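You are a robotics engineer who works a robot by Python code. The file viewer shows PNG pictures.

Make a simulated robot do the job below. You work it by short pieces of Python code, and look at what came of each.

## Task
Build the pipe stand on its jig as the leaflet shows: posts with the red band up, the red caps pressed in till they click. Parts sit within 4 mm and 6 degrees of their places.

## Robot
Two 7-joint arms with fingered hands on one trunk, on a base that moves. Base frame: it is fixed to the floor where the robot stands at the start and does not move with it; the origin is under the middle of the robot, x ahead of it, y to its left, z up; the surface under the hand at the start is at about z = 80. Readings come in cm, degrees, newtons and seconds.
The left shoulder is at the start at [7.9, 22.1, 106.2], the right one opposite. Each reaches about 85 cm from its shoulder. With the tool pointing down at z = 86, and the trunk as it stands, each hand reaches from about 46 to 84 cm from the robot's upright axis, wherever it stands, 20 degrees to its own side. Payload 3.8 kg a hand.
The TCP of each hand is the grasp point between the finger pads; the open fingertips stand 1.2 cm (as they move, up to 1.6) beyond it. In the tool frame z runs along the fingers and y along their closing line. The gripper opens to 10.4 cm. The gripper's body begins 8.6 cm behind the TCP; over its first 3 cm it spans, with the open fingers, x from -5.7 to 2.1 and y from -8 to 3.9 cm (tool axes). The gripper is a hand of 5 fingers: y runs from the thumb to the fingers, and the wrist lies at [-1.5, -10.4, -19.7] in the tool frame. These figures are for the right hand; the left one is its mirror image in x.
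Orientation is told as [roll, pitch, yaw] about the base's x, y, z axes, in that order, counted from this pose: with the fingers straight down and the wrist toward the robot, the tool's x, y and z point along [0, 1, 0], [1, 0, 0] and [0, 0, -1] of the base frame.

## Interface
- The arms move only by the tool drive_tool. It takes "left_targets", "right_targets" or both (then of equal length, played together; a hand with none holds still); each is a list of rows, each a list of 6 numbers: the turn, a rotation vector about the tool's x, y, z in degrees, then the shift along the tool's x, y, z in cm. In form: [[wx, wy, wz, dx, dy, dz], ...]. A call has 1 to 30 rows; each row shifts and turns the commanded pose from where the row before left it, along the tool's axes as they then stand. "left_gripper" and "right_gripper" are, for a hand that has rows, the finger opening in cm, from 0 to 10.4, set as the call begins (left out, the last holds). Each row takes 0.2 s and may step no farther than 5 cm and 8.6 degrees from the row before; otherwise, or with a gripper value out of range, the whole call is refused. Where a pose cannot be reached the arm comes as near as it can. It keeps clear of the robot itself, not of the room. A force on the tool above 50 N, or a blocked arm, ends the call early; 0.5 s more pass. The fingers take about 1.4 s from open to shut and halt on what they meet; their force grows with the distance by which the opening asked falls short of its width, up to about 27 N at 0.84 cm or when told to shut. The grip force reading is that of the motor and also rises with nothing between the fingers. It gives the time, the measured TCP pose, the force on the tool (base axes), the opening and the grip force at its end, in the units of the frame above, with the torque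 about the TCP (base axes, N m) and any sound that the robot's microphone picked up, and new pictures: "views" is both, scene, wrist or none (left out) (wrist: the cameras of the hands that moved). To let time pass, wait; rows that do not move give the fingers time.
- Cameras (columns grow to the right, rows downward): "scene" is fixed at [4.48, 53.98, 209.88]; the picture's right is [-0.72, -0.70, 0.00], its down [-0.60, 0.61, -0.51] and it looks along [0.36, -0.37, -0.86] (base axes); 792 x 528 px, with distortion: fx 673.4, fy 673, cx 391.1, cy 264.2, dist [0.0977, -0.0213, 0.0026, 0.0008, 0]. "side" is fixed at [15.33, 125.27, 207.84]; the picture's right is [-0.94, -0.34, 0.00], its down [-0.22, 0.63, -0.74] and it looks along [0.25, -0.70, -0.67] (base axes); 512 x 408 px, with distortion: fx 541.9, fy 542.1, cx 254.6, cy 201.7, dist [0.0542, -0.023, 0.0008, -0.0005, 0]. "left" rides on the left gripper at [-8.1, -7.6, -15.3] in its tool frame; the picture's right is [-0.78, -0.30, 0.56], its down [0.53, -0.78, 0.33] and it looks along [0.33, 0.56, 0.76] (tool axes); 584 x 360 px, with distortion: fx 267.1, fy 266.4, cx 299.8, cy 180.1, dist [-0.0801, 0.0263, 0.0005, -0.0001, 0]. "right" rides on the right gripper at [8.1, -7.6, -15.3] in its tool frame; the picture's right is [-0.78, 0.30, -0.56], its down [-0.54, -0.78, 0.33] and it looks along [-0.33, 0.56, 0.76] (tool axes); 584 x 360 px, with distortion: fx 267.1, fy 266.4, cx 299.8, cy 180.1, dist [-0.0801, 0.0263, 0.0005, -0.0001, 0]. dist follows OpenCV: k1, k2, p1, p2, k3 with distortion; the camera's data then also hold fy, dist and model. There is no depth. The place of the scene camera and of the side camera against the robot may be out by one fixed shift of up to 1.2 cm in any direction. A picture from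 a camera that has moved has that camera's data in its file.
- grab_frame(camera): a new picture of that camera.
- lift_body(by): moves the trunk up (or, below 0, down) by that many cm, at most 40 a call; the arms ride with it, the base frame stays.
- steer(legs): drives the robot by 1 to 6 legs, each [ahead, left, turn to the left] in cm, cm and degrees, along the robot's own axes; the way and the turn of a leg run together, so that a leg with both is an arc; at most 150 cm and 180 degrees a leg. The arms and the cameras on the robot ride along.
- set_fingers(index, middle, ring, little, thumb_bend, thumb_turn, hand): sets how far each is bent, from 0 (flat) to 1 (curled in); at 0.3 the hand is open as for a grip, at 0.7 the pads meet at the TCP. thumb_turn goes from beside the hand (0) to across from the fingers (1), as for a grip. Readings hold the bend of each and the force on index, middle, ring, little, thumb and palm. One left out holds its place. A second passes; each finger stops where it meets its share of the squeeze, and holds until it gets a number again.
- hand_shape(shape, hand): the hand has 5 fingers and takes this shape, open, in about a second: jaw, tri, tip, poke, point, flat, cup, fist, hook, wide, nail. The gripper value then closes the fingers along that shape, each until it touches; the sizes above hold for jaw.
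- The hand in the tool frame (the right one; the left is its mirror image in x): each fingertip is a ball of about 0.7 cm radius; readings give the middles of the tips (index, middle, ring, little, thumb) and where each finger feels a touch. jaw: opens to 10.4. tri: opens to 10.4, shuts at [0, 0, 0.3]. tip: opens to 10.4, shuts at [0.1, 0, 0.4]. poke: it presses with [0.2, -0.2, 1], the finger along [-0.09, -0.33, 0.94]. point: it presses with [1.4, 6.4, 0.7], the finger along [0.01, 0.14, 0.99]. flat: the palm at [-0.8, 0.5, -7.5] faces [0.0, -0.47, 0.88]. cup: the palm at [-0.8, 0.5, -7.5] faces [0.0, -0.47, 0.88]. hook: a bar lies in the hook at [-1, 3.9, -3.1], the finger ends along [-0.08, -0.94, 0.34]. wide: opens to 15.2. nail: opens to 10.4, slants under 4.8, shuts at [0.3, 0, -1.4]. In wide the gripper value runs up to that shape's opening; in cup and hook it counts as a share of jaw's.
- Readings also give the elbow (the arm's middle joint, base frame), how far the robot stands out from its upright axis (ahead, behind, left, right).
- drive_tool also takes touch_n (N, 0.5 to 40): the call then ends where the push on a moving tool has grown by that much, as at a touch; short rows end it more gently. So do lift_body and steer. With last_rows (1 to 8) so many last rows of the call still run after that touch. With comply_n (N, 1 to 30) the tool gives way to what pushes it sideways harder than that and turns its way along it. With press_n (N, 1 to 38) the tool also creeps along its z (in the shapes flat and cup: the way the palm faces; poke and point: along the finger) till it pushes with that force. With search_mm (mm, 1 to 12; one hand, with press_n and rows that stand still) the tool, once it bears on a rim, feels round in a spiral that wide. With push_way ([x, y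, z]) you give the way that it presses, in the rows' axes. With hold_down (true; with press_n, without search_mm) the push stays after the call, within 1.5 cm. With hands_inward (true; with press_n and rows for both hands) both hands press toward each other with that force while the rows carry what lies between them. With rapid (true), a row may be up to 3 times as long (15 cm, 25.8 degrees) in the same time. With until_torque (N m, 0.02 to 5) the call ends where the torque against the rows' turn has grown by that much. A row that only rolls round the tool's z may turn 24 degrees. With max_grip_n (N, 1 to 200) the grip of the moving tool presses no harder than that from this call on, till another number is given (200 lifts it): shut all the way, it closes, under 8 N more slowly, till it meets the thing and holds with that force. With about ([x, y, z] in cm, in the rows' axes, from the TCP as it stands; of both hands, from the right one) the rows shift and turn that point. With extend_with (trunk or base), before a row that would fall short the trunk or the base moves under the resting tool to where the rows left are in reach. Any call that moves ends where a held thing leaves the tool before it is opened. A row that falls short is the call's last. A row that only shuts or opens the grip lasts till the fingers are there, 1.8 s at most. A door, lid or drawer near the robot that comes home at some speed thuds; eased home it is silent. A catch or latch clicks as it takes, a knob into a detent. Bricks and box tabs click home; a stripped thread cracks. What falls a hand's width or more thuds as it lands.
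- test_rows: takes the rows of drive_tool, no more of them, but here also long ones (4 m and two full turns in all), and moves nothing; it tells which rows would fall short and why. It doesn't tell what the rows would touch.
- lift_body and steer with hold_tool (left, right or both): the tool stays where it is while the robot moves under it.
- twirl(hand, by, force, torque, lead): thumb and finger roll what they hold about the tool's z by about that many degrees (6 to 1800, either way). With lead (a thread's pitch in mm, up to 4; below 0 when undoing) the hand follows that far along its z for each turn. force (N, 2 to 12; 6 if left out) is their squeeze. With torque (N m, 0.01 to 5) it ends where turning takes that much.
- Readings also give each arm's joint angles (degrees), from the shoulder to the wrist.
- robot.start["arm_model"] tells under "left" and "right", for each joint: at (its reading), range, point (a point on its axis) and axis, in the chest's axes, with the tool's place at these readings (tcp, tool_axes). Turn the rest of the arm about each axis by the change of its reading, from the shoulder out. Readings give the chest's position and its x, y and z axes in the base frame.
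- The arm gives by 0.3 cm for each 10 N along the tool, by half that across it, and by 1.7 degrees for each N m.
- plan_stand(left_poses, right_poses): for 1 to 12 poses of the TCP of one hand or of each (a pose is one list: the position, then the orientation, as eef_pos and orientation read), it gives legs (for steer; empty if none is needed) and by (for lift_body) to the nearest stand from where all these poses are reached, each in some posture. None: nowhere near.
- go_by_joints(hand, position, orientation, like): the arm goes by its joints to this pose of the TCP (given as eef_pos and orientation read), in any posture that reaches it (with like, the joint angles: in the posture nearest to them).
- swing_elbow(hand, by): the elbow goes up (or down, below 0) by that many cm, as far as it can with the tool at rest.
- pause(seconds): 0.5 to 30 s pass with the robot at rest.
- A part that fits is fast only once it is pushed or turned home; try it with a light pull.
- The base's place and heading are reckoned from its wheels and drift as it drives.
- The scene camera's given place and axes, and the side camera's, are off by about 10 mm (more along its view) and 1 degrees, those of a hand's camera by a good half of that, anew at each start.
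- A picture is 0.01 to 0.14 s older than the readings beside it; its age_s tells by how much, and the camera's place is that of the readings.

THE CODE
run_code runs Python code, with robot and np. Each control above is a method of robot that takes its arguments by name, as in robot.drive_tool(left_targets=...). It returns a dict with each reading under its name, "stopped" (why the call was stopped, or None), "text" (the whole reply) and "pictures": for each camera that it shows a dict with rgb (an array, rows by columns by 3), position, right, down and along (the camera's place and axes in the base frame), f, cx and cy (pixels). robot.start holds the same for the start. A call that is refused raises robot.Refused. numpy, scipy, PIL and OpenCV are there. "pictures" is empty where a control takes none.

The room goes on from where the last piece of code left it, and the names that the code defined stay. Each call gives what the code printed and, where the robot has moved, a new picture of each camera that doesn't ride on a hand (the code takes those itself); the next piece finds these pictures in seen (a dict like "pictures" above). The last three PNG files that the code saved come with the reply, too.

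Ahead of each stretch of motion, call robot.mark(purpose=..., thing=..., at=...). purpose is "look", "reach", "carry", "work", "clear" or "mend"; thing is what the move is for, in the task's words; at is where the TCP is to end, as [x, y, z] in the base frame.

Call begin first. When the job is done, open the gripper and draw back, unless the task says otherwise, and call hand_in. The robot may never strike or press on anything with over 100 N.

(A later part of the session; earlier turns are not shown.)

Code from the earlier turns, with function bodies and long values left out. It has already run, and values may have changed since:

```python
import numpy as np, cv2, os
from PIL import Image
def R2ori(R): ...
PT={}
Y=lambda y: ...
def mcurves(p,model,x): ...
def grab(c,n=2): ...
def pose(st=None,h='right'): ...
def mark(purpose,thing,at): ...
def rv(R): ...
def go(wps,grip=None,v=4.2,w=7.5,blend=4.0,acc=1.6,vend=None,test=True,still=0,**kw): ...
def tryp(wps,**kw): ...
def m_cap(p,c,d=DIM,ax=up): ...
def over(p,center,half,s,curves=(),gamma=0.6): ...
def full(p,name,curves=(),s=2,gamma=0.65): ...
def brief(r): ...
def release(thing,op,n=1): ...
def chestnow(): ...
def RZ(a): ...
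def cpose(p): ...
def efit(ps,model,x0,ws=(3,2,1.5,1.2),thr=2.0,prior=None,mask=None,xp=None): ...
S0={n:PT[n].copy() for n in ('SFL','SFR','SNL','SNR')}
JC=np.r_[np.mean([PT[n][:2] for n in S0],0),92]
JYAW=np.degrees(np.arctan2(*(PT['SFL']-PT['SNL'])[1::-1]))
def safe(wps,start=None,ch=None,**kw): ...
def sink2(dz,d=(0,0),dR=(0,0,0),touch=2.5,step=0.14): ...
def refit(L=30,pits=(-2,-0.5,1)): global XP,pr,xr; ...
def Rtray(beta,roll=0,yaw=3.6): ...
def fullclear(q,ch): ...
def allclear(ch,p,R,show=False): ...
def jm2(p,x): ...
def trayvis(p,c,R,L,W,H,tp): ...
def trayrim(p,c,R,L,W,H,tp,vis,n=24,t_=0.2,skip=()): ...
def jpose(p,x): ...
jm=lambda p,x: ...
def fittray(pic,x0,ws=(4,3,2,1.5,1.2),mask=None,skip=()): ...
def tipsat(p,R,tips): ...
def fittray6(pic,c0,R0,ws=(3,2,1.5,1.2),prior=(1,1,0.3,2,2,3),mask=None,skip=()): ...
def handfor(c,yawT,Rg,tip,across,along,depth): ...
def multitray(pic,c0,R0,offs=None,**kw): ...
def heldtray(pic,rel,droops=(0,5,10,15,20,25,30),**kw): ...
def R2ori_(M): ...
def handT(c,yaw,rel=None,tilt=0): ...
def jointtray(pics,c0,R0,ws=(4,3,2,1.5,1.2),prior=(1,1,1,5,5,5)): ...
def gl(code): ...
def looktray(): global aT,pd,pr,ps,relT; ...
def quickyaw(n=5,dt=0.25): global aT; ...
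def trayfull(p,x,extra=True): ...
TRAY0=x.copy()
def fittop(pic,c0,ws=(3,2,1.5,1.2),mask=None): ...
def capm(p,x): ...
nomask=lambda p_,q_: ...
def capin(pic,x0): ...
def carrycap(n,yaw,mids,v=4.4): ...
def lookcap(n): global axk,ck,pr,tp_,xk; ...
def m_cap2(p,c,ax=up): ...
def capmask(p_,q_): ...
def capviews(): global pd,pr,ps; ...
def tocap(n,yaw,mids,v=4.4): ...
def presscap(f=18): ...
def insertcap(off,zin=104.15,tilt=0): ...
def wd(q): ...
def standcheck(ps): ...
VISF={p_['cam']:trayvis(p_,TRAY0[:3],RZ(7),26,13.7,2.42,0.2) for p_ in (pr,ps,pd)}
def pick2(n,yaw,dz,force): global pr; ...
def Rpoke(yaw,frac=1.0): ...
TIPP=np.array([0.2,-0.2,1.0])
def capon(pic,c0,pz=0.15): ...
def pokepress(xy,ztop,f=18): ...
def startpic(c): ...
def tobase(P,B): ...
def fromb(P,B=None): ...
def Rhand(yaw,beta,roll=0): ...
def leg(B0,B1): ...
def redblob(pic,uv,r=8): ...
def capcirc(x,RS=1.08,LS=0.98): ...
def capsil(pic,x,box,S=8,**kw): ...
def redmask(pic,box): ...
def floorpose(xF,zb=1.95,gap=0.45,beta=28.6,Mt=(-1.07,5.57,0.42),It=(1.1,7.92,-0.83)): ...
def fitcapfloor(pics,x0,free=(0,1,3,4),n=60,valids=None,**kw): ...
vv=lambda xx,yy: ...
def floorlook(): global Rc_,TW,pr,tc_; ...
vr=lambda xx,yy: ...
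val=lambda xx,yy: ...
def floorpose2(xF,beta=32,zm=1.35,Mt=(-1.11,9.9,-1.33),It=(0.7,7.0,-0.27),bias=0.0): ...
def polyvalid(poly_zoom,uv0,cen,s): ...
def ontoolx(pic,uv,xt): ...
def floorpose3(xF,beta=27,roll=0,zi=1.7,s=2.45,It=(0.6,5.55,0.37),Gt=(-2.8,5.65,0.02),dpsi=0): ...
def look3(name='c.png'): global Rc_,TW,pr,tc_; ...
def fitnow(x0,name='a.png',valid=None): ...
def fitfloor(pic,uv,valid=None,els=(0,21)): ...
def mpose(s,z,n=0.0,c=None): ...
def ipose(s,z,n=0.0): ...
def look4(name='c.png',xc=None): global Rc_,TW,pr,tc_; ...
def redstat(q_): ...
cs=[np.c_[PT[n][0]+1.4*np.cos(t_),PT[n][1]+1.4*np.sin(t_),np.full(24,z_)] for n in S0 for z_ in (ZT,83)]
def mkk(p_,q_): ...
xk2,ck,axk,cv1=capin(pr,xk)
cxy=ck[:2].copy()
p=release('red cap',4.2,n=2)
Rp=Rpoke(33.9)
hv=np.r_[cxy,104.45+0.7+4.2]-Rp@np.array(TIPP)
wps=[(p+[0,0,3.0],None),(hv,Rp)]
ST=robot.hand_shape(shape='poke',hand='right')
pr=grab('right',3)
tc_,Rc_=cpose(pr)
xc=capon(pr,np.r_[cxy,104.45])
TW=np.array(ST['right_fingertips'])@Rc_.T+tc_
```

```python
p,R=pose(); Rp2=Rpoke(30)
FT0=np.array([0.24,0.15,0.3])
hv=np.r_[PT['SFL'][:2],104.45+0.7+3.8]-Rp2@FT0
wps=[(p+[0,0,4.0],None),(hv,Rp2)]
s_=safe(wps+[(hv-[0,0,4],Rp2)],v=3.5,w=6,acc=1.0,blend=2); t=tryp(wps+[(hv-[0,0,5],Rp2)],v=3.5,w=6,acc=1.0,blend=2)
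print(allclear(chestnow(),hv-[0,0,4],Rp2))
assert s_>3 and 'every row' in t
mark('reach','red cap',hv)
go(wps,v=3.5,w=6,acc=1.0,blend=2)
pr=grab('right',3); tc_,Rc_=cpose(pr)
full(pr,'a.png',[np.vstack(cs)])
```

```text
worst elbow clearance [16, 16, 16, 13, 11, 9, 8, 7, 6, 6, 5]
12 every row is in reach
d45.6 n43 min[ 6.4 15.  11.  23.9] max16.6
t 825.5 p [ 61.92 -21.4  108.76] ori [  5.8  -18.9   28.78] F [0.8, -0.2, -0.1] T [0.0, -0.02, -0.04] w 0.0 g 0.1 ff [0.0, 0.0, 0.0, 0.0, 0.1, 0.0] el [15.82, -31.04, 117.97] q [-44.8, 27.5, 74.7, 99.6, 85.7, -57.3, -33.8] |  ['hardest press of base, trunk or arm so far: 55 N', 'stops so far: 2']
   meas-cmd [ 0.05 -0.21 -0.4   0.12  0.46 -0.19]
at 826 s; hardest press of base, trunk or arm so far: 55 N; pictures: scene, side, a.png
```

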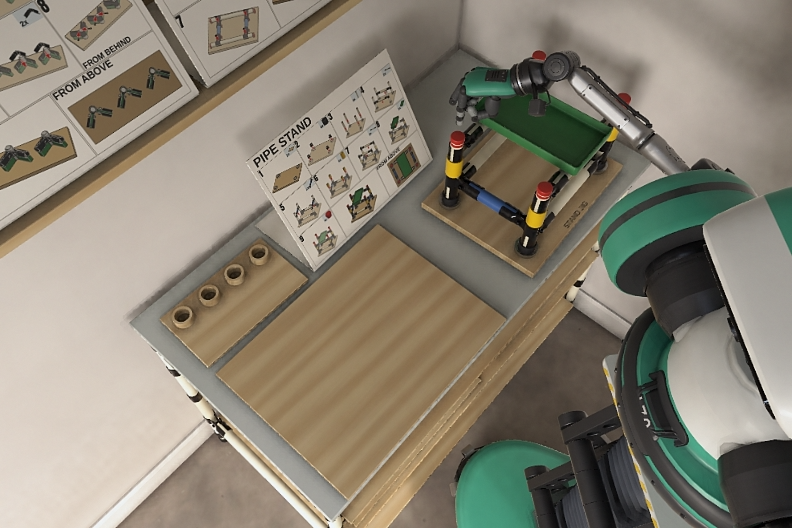

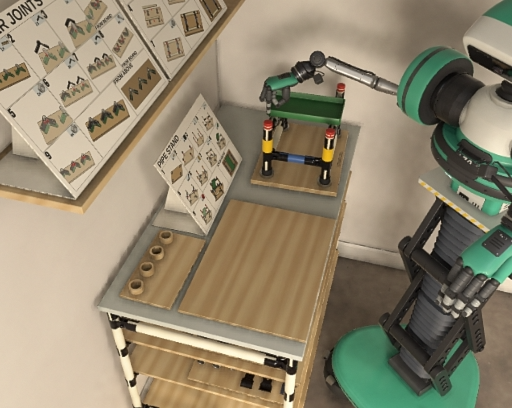

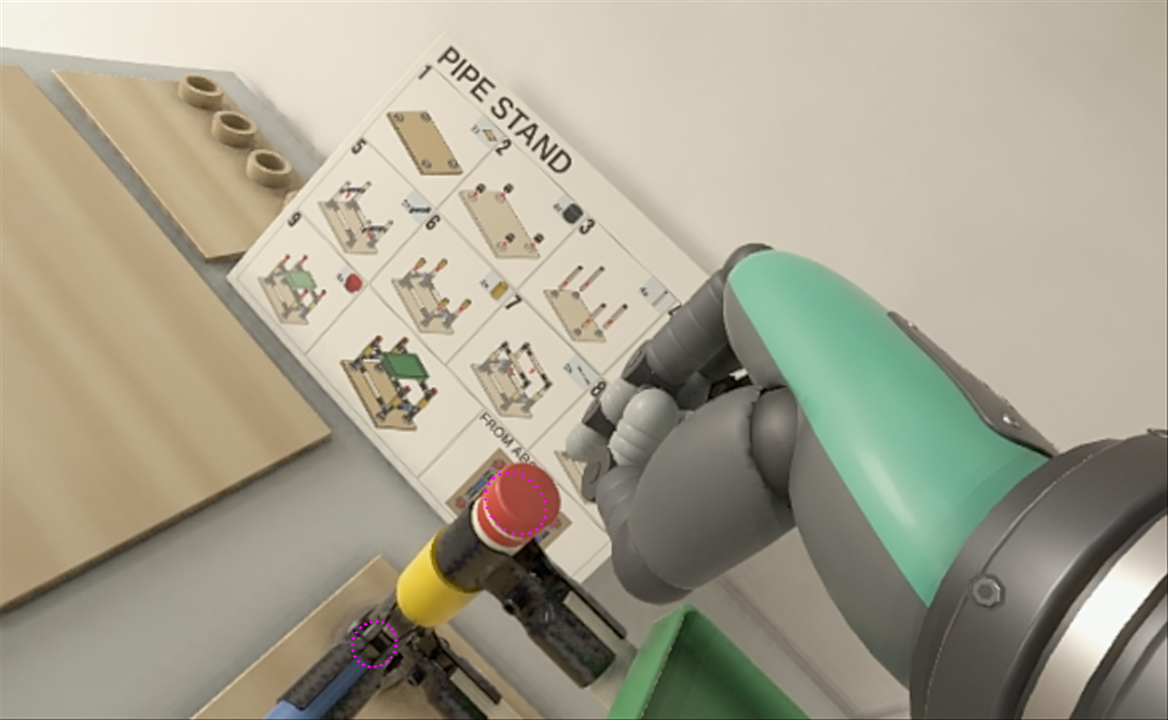

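```python
print(fullclear(np.array(ST['right_joint angles']),chestnow()).round(1))
xc=capon(pr,np.r_[PT['SFL'][:2],104.4],pz=0.05)
Image.fromarray(over(pr,xc,(45,40),9,mcurves(pr,lambda q,x:m_cap(q,x),xc),0.6)).save('b.png')
print(pose()[0]-tc_)
assert np.linalg.norm(xc[:2]-PT['SFL'][:2])<0.8 and efit.q[0]>25
pokepress(xc[:2],104.45)
print([l for l in ST['text'].split('\n') if 'heard' in l or 'sound' in l], ST['stopped'])
```

```text
[16.1 18.3 19.9 26.5]
 capon [ 61.86 -20.96 104.41] (29, 48, 0.09)
[0.01 0.02 0.08]
tip [ 61.66 -21.21 105.68] [0.19, -0.03, 0.29]
t 828.6 p [ 62.25 -21.   105.48] ori [  5.8  -19.6   28.78] F [0.3, 1.4, 5.7] T [0.02, 0.01, -0.01] w 0.0 g 0.0 ff [5.2, 0.0, 0.0, 0.2, 0.1, 0.0] el [15.89, -29.92, 116.82] q [-42.0, 25.9, 71.1, 97.1, 85.2, -54.7, -38.0] | stopped in row 9 (right hand): the force on the tool changed by as much as was asked; the  ['hardest press of base, trunk or arm so far: 55 N', 'stops so far: 2']
tip [ 62.2  -20.78 105.22] [[0.09, 0.22, 1.0], None, None, None, None]
[] stopped in row 9 (right hand): the force on the tool changed by as much as was asked; the commanded pose now lies on the row's line, as far along as the tool got
at 829 s; hardest press of base, trunk or arm so far: 55 N; pictures: scene, side, b.png
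```

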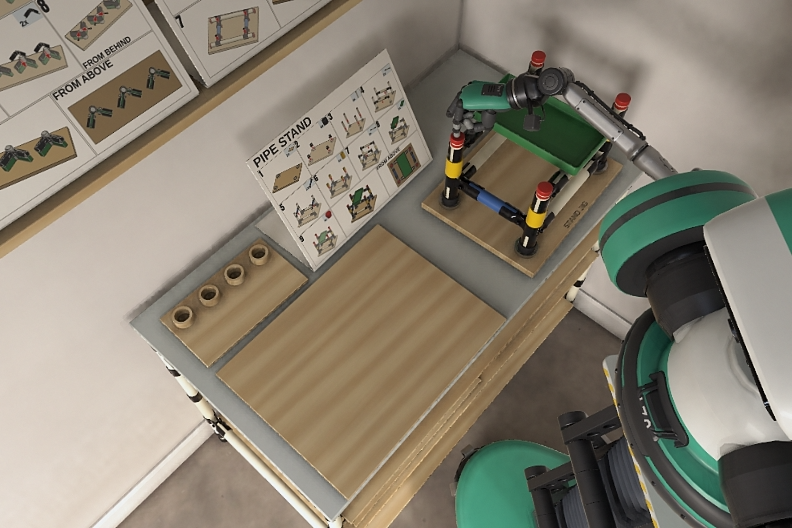

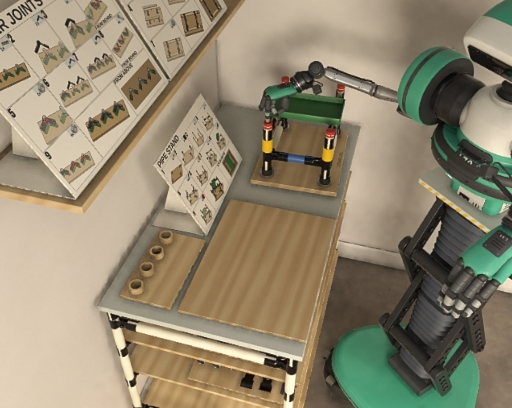

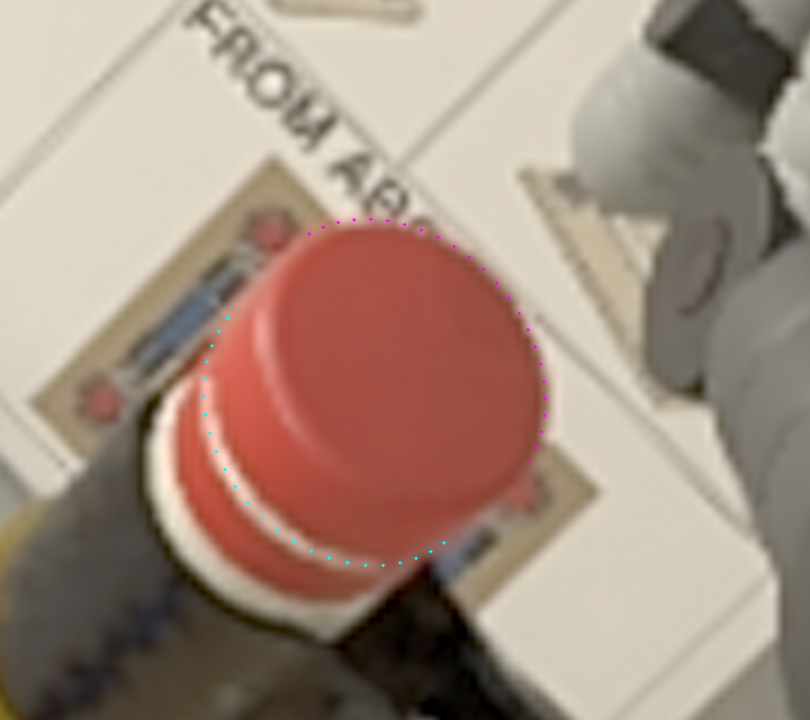

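```python
p,R=pose()
end=np.array([50,5,110.]); Re=Y(45)
wps=[(p+[0,0,6.0],None),(np.array([56,-9,112.]),Rpoke(38,0.5)),(end,Re)]
s_=safe(wps,v=4,w=6,acc=1.0,blend=3); t=tryp(wps,v=4,w=6,acc=1.0,blend=3)
```

```text
worst elbow clearance [6, 6, 7, 8, 9, 10, 11, 12, 13, 12, 11, 11]
12 every row is in reach
at 829 s; hardest press of base, trunk or arm so far: 55 N; pictures: scene, side
```

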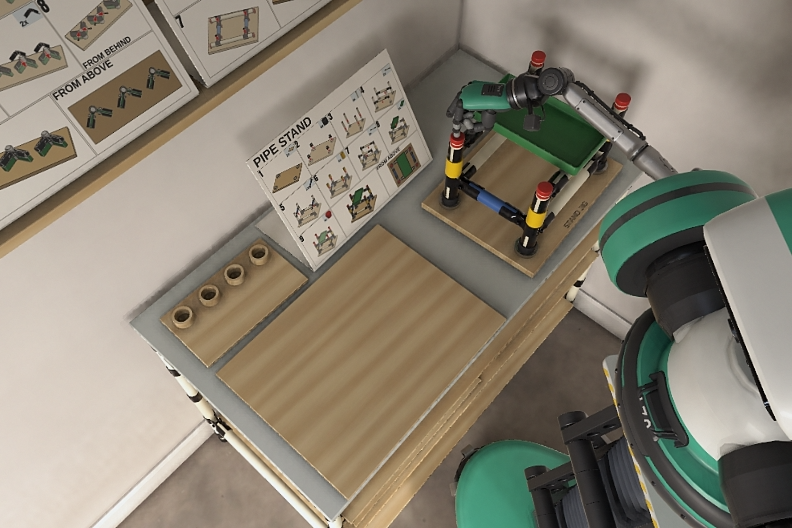

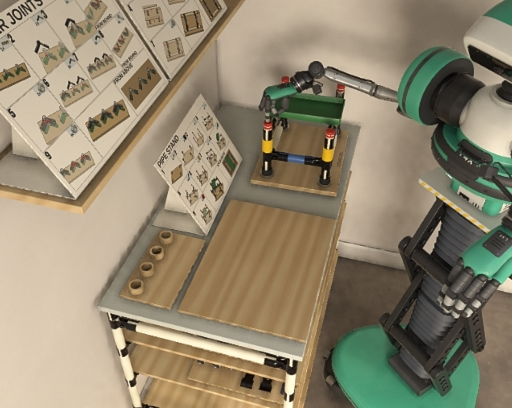

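```python
end=np.array([47,14,93.]); Re=Y(32)
wps=[(p+[0,0,5.5],None),(np.array([54,-8,110.]),Rpoke(32,0.5)),(end,Re)]
s_=safe(wps,v=4.2,w=6,acc=1.0,blend=3.5); t=tryp(wps,v=4.2,w=6,acc=1.0,blend=3.5)
assert s_>3 and 'every row' in t
mark('clear','pipe stand',end)
go(wps,v=4.2,w=6,acc=1.0,blend=3.5)
ps=grab('scene',8); pd=grab('side',8)
standcheck(ps)
print(TRAY0,JC,JYAW,VISF)
Image.fromarray(over(ps,np.array([53,-37,97.]),(130,120),4,[],0.7)).save('a.png')
```

```text
worst elbow clearance [6, 6, 7, 8, 9, 11, 12, 13, 13, 13, 13, 12, 11, 10, 9, 9]
16 every row is in reach
t 832.5 p [46.69 13.77 92.41] ori [-0.4   0.6  31.68] F [0.1, -0.2, 1.0] T [0.01, 0.01, -0.02] w 0.0 g 0.1 ff [0.1, 0.1, 0.1, 0.0, 0.0, 0.1] el [18.67, -20.26, 109.62] q [-21.0, 21.6, 8.5, 119.4, 7.9, -66.1, 26.0] |  ['hardest press of base, trunk or arm so far: 55 N', 'stops so far: 2']
   meas-cmd [-0.32 -0.22 -0.59 -0.64  0.33 -0.32]
SFL [0.05 0.12] (26, 26, 0.1)
SFR [-0.23  0.1 ] (24, 26, 0.1)
SNL [0.   0.13] (25, 26, 0.12)
SNR [-0.12  0.12] (26, 26, 0.11)
[ 53.18 -36.79 103.86  -0.     0.     7.33   2.43   0.23  13.75  26.03] [ 53.22 -36.96  92.  ] 6.570922876774958 {'right': [-0.8986391922374377, -0.12966618009975622, -0.49571317658724345, -0.2790454143180154], 'scene': [-0.3847419968713597, 0.10358920902928145, 0.5607112417378871, -0.7318574753168885], 'side': [-0.1998964404111708, -0.018108477884930096, 0.7862927780432353, -0.8933686929351993]}
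at 832 s; hardest press of base, trunk or arm so far: 55 N; pictures: scene, side, a.png
```

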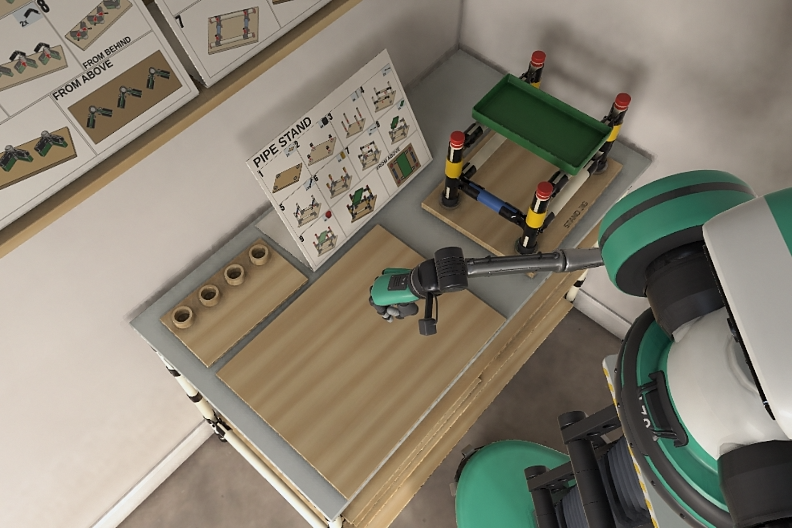

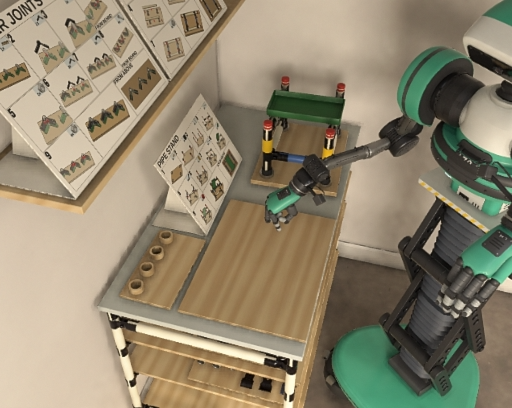

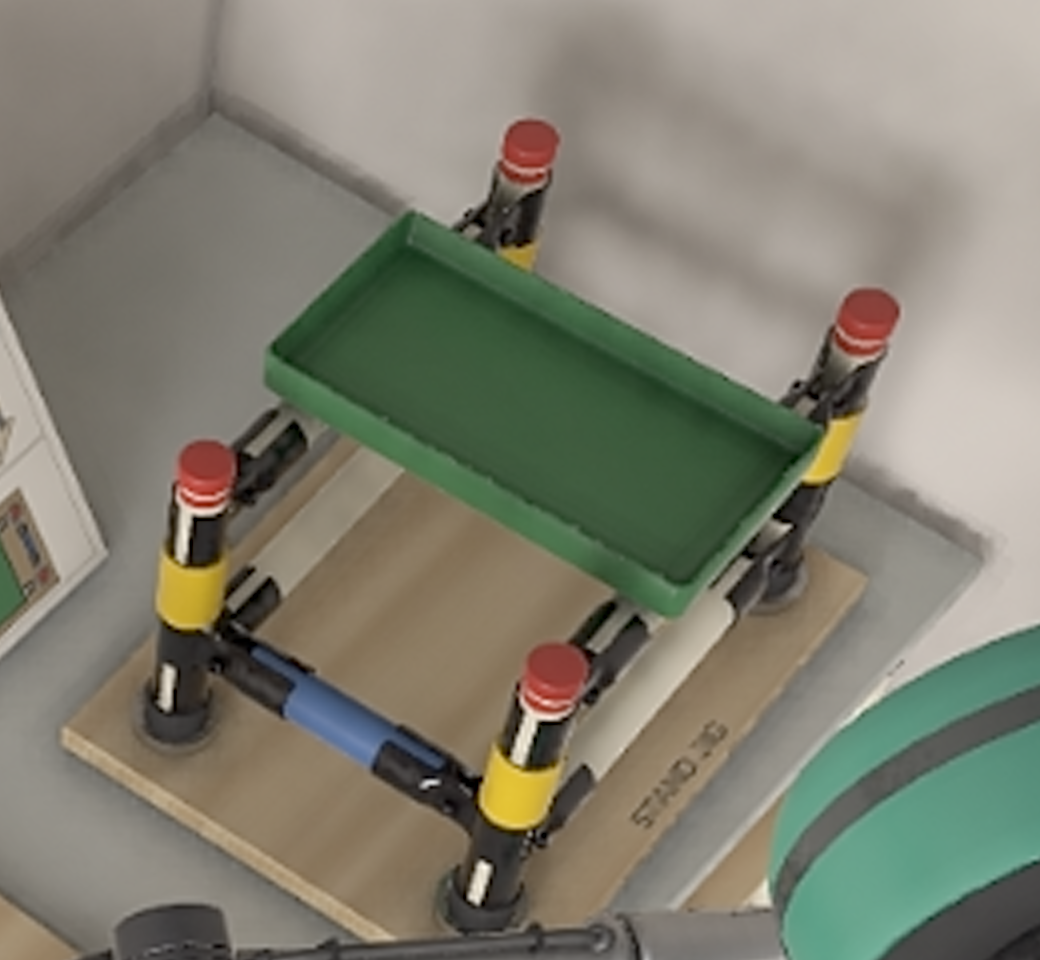

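```python
def trayfit(pics,free,x0=None):
    x0=np.array(TRAY0 if x0 is None else x0,float)
    def mk(y_):
        x=x0.copy(); x[list(free)]=y_; return x
    y_=efit(pics,lambda q,y_:trayfull(q,mk(y_)),x0[list(free)],ws=(4,3,2,1.5,1.2)); x=mk(y_)
    d_=RZ(-JYAW)@(x[:3]-JC); print([q['cam'] for q in pics],x[:6].round(2),'rel jig',d_[:2].round(2),'yaw',round(x[5]-JYAW,2),efit.q); return x
xa=trayfit([ps,pd],(0,1,5)); xb=trayfit([ps],(0,1,5)); xc_=trayfit([pd],(0,1,5)); xd=trayfit([ps,pd],(0,1,2,3,4,5))
ims=[over(ps,xa[:3],(85,65),6,mcurves(ps,trayfull,xa),0.7),over(pd,xa[:3],(51,39),10,mcurves(pd,trayfull,xa),0.7)]
Image.fromarray(ims[0]).save('a.png'); Image.fromarray(ims[1]).save('b.png')
for n in S0:
    mod=lambda q,x:m_cap(q,x)
    x_=efit([ps,pd],mod,np.r_[PT[n][:2],104.45],ws=(2,1.5,1.2),prior=[1,1,1]); print(n,(x_-np.r_[PT[n][:2],0]).round(2),efit.q)
```

```text
['scene', 'side'] [ 53.07 -36.8  103.86  -0.     0.     6.06] rel jig [-0.13  0.17] yaw -0.51 (270, 270, 0.1)
['scene'] [ 53.11 -36.81 103.86  -0.     0.     6.04] rel jig [-0.09  0.16] yaw -0.53 (120, 120, 0.09)
['side'] [ 53.02 -36.76 103.86  -0.     0.     6.01] rel jig [-0.17  0.22] yaw -0.56 (149, 150, 0.1)
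['scene', 'side'] [ 53.07 -36.84 103.82  -0.04  -0.29   6.3 ] rel jig [-0.14  0.14] yaw -0.27 (267, 270, 0.1)
SFL [  0.08   0.05 104.23] (60, 96, 0.1)
SFR [ -0.01  -0.33 103.91] (55, 96, 0.16)
SNL [  0.     0.12 104.34] (65, 96, 0.1)
SNR [  0.14  -0.64 103.6 ] (56, 96, 0.12)
at 832 s; hardest press of base, trunk or arm so far: 55 N; pictures: a.png, b.png
```

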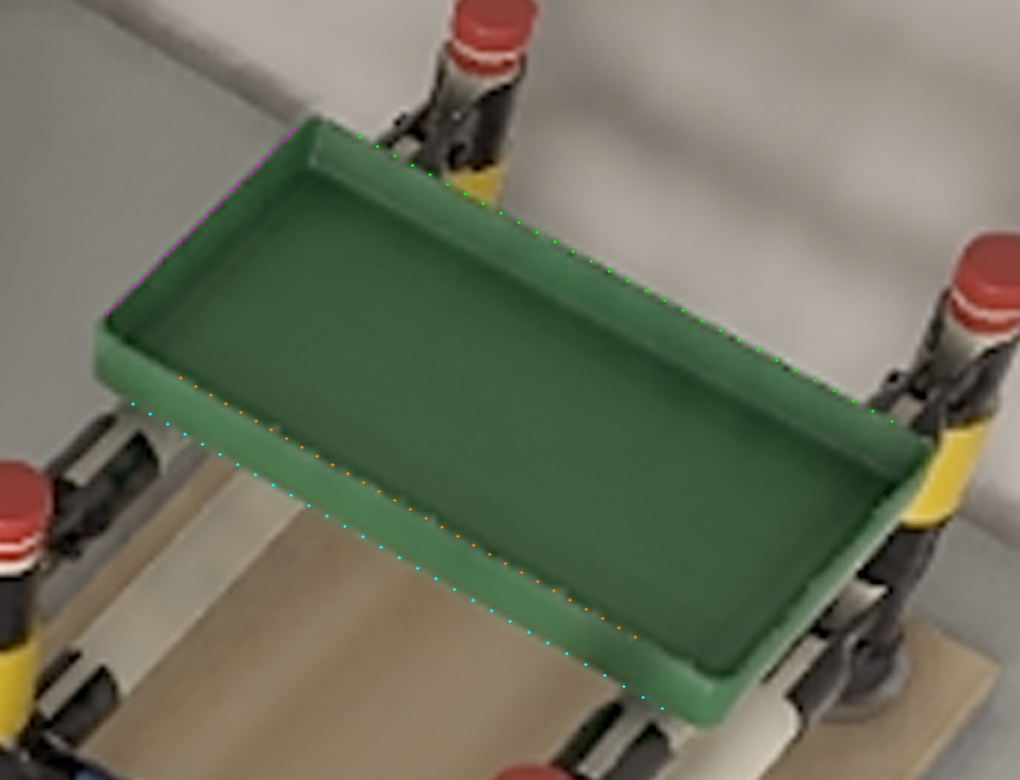

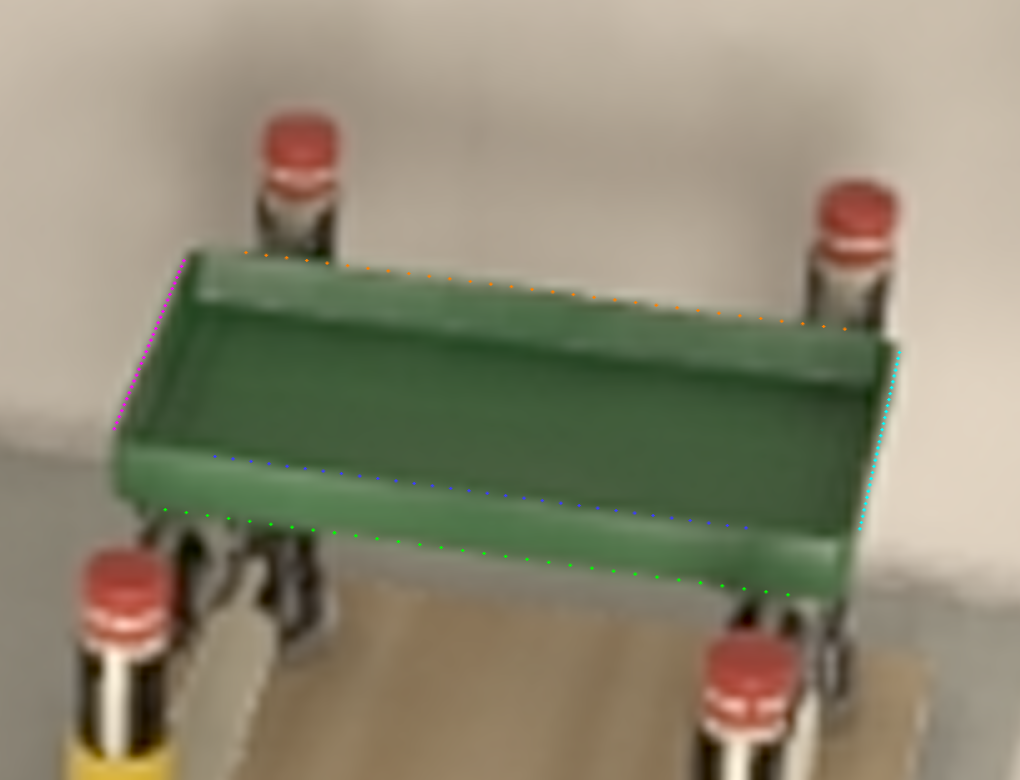

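```python
mark('clear','pipe stand',pose()[0])
ST=robot.hand_shape(shape='jaw',hand='right'); CMD=None; brief(ST); print(ST['right_shape'],ST['right_width'],ST['left_width'],ST['left_finger forces'])
ps=grab('scene',8); pd=grab('side',8); standcheck(ps); xa=trayfit([ps,pd],(0,1,5))
Image.fromarray(over(ps,(350,170),(115,125),4,[],0.8)).save('a.png')
Image.fromarray(over(pd,np.array([53,-37,93.]),(70,70),7,[],0.7)).save('b.png')
```

```text
t 833.4 p [46.7  13.77 92.44] ori [-0.3   0.5  31.68] F [-0.5, 0.1, -0.5] T [0.02, 0.01, 0.0] w 9.44 g 0.0 ff [0.1, 0.1, 0.0, 0.0, 0.1, 0.0] el [18.67, -20.26, 109.62] q [-20.9, 21.6, 8.6, 119.5, 8.0, -66.1, 26.0] |  ['hardest press of base, trunk or arm so far: 55 N', 'stops so far: 2']
jaw 9.44 10.38 [0.0, 0.0, 0.0, 0.0, 0.0, 0.1]
SFL [0.06 0.12] (24, 26, 0.1)
SFR [-0.22  0.1 ] (26, 26, 0.1)
SNL [0.   0.13] (25, 26, 0.12)
SNR [-0.12  0.13] (26, 26, 0.1)
['scene', 'side'] [ 53.07 -36.81 103.86  -0.     0.     6.06] rel jig [-0.13  0.17] yaw -0.51 (269, 270, 0.1)
at 834 s; hardest press of base, trunk or arm so far: 55 N; pictures: scene, side, a.png, b.png
```

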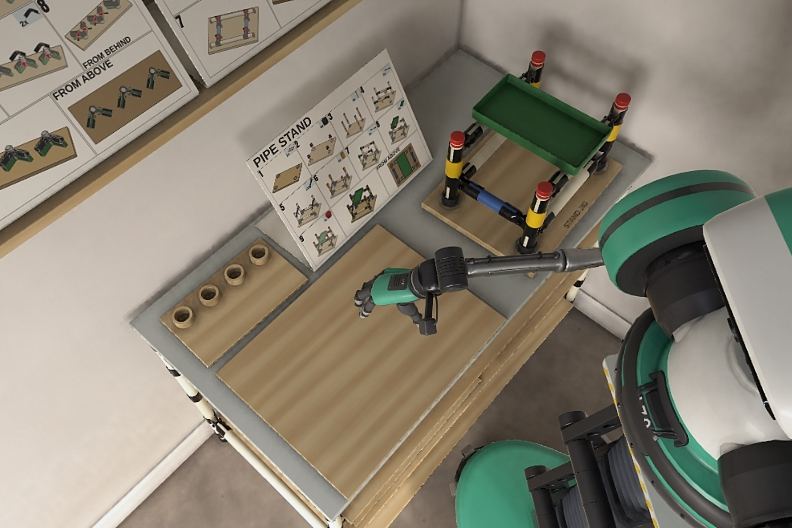

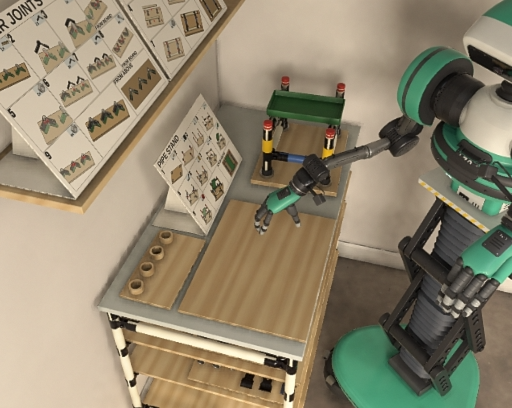

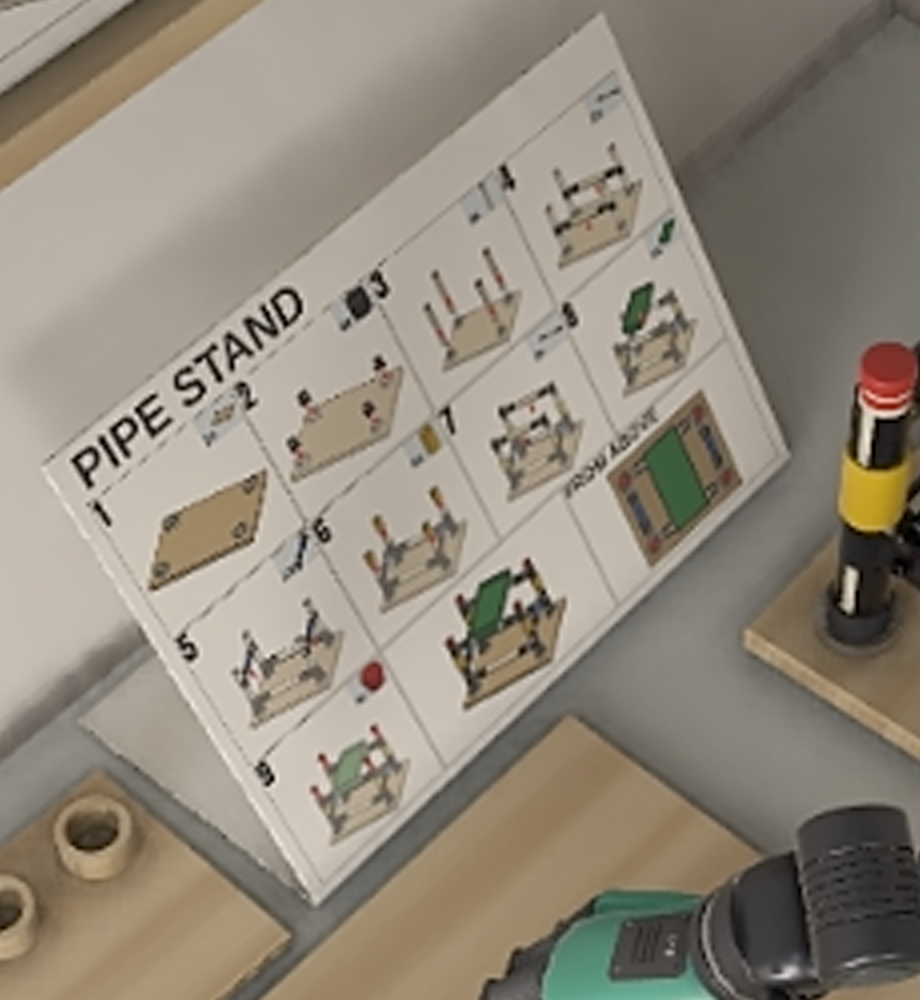

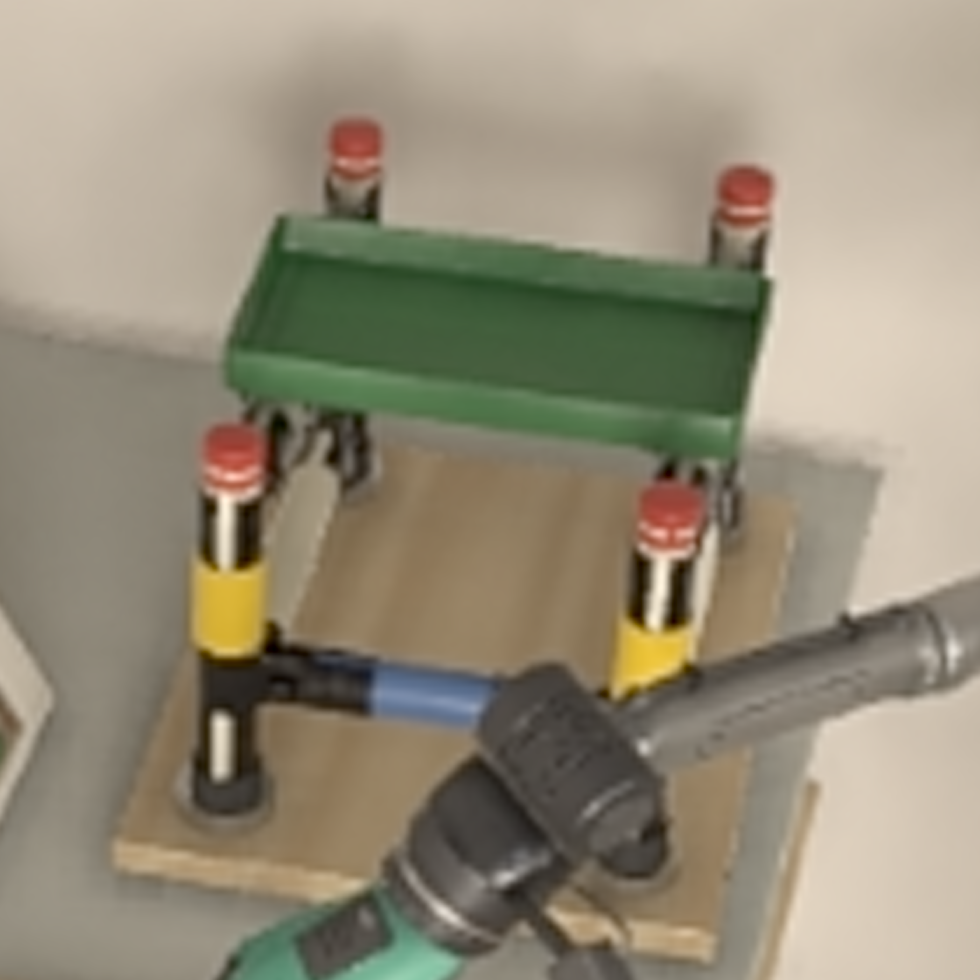

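Request:
hand_in()

```text
Handed in.
```

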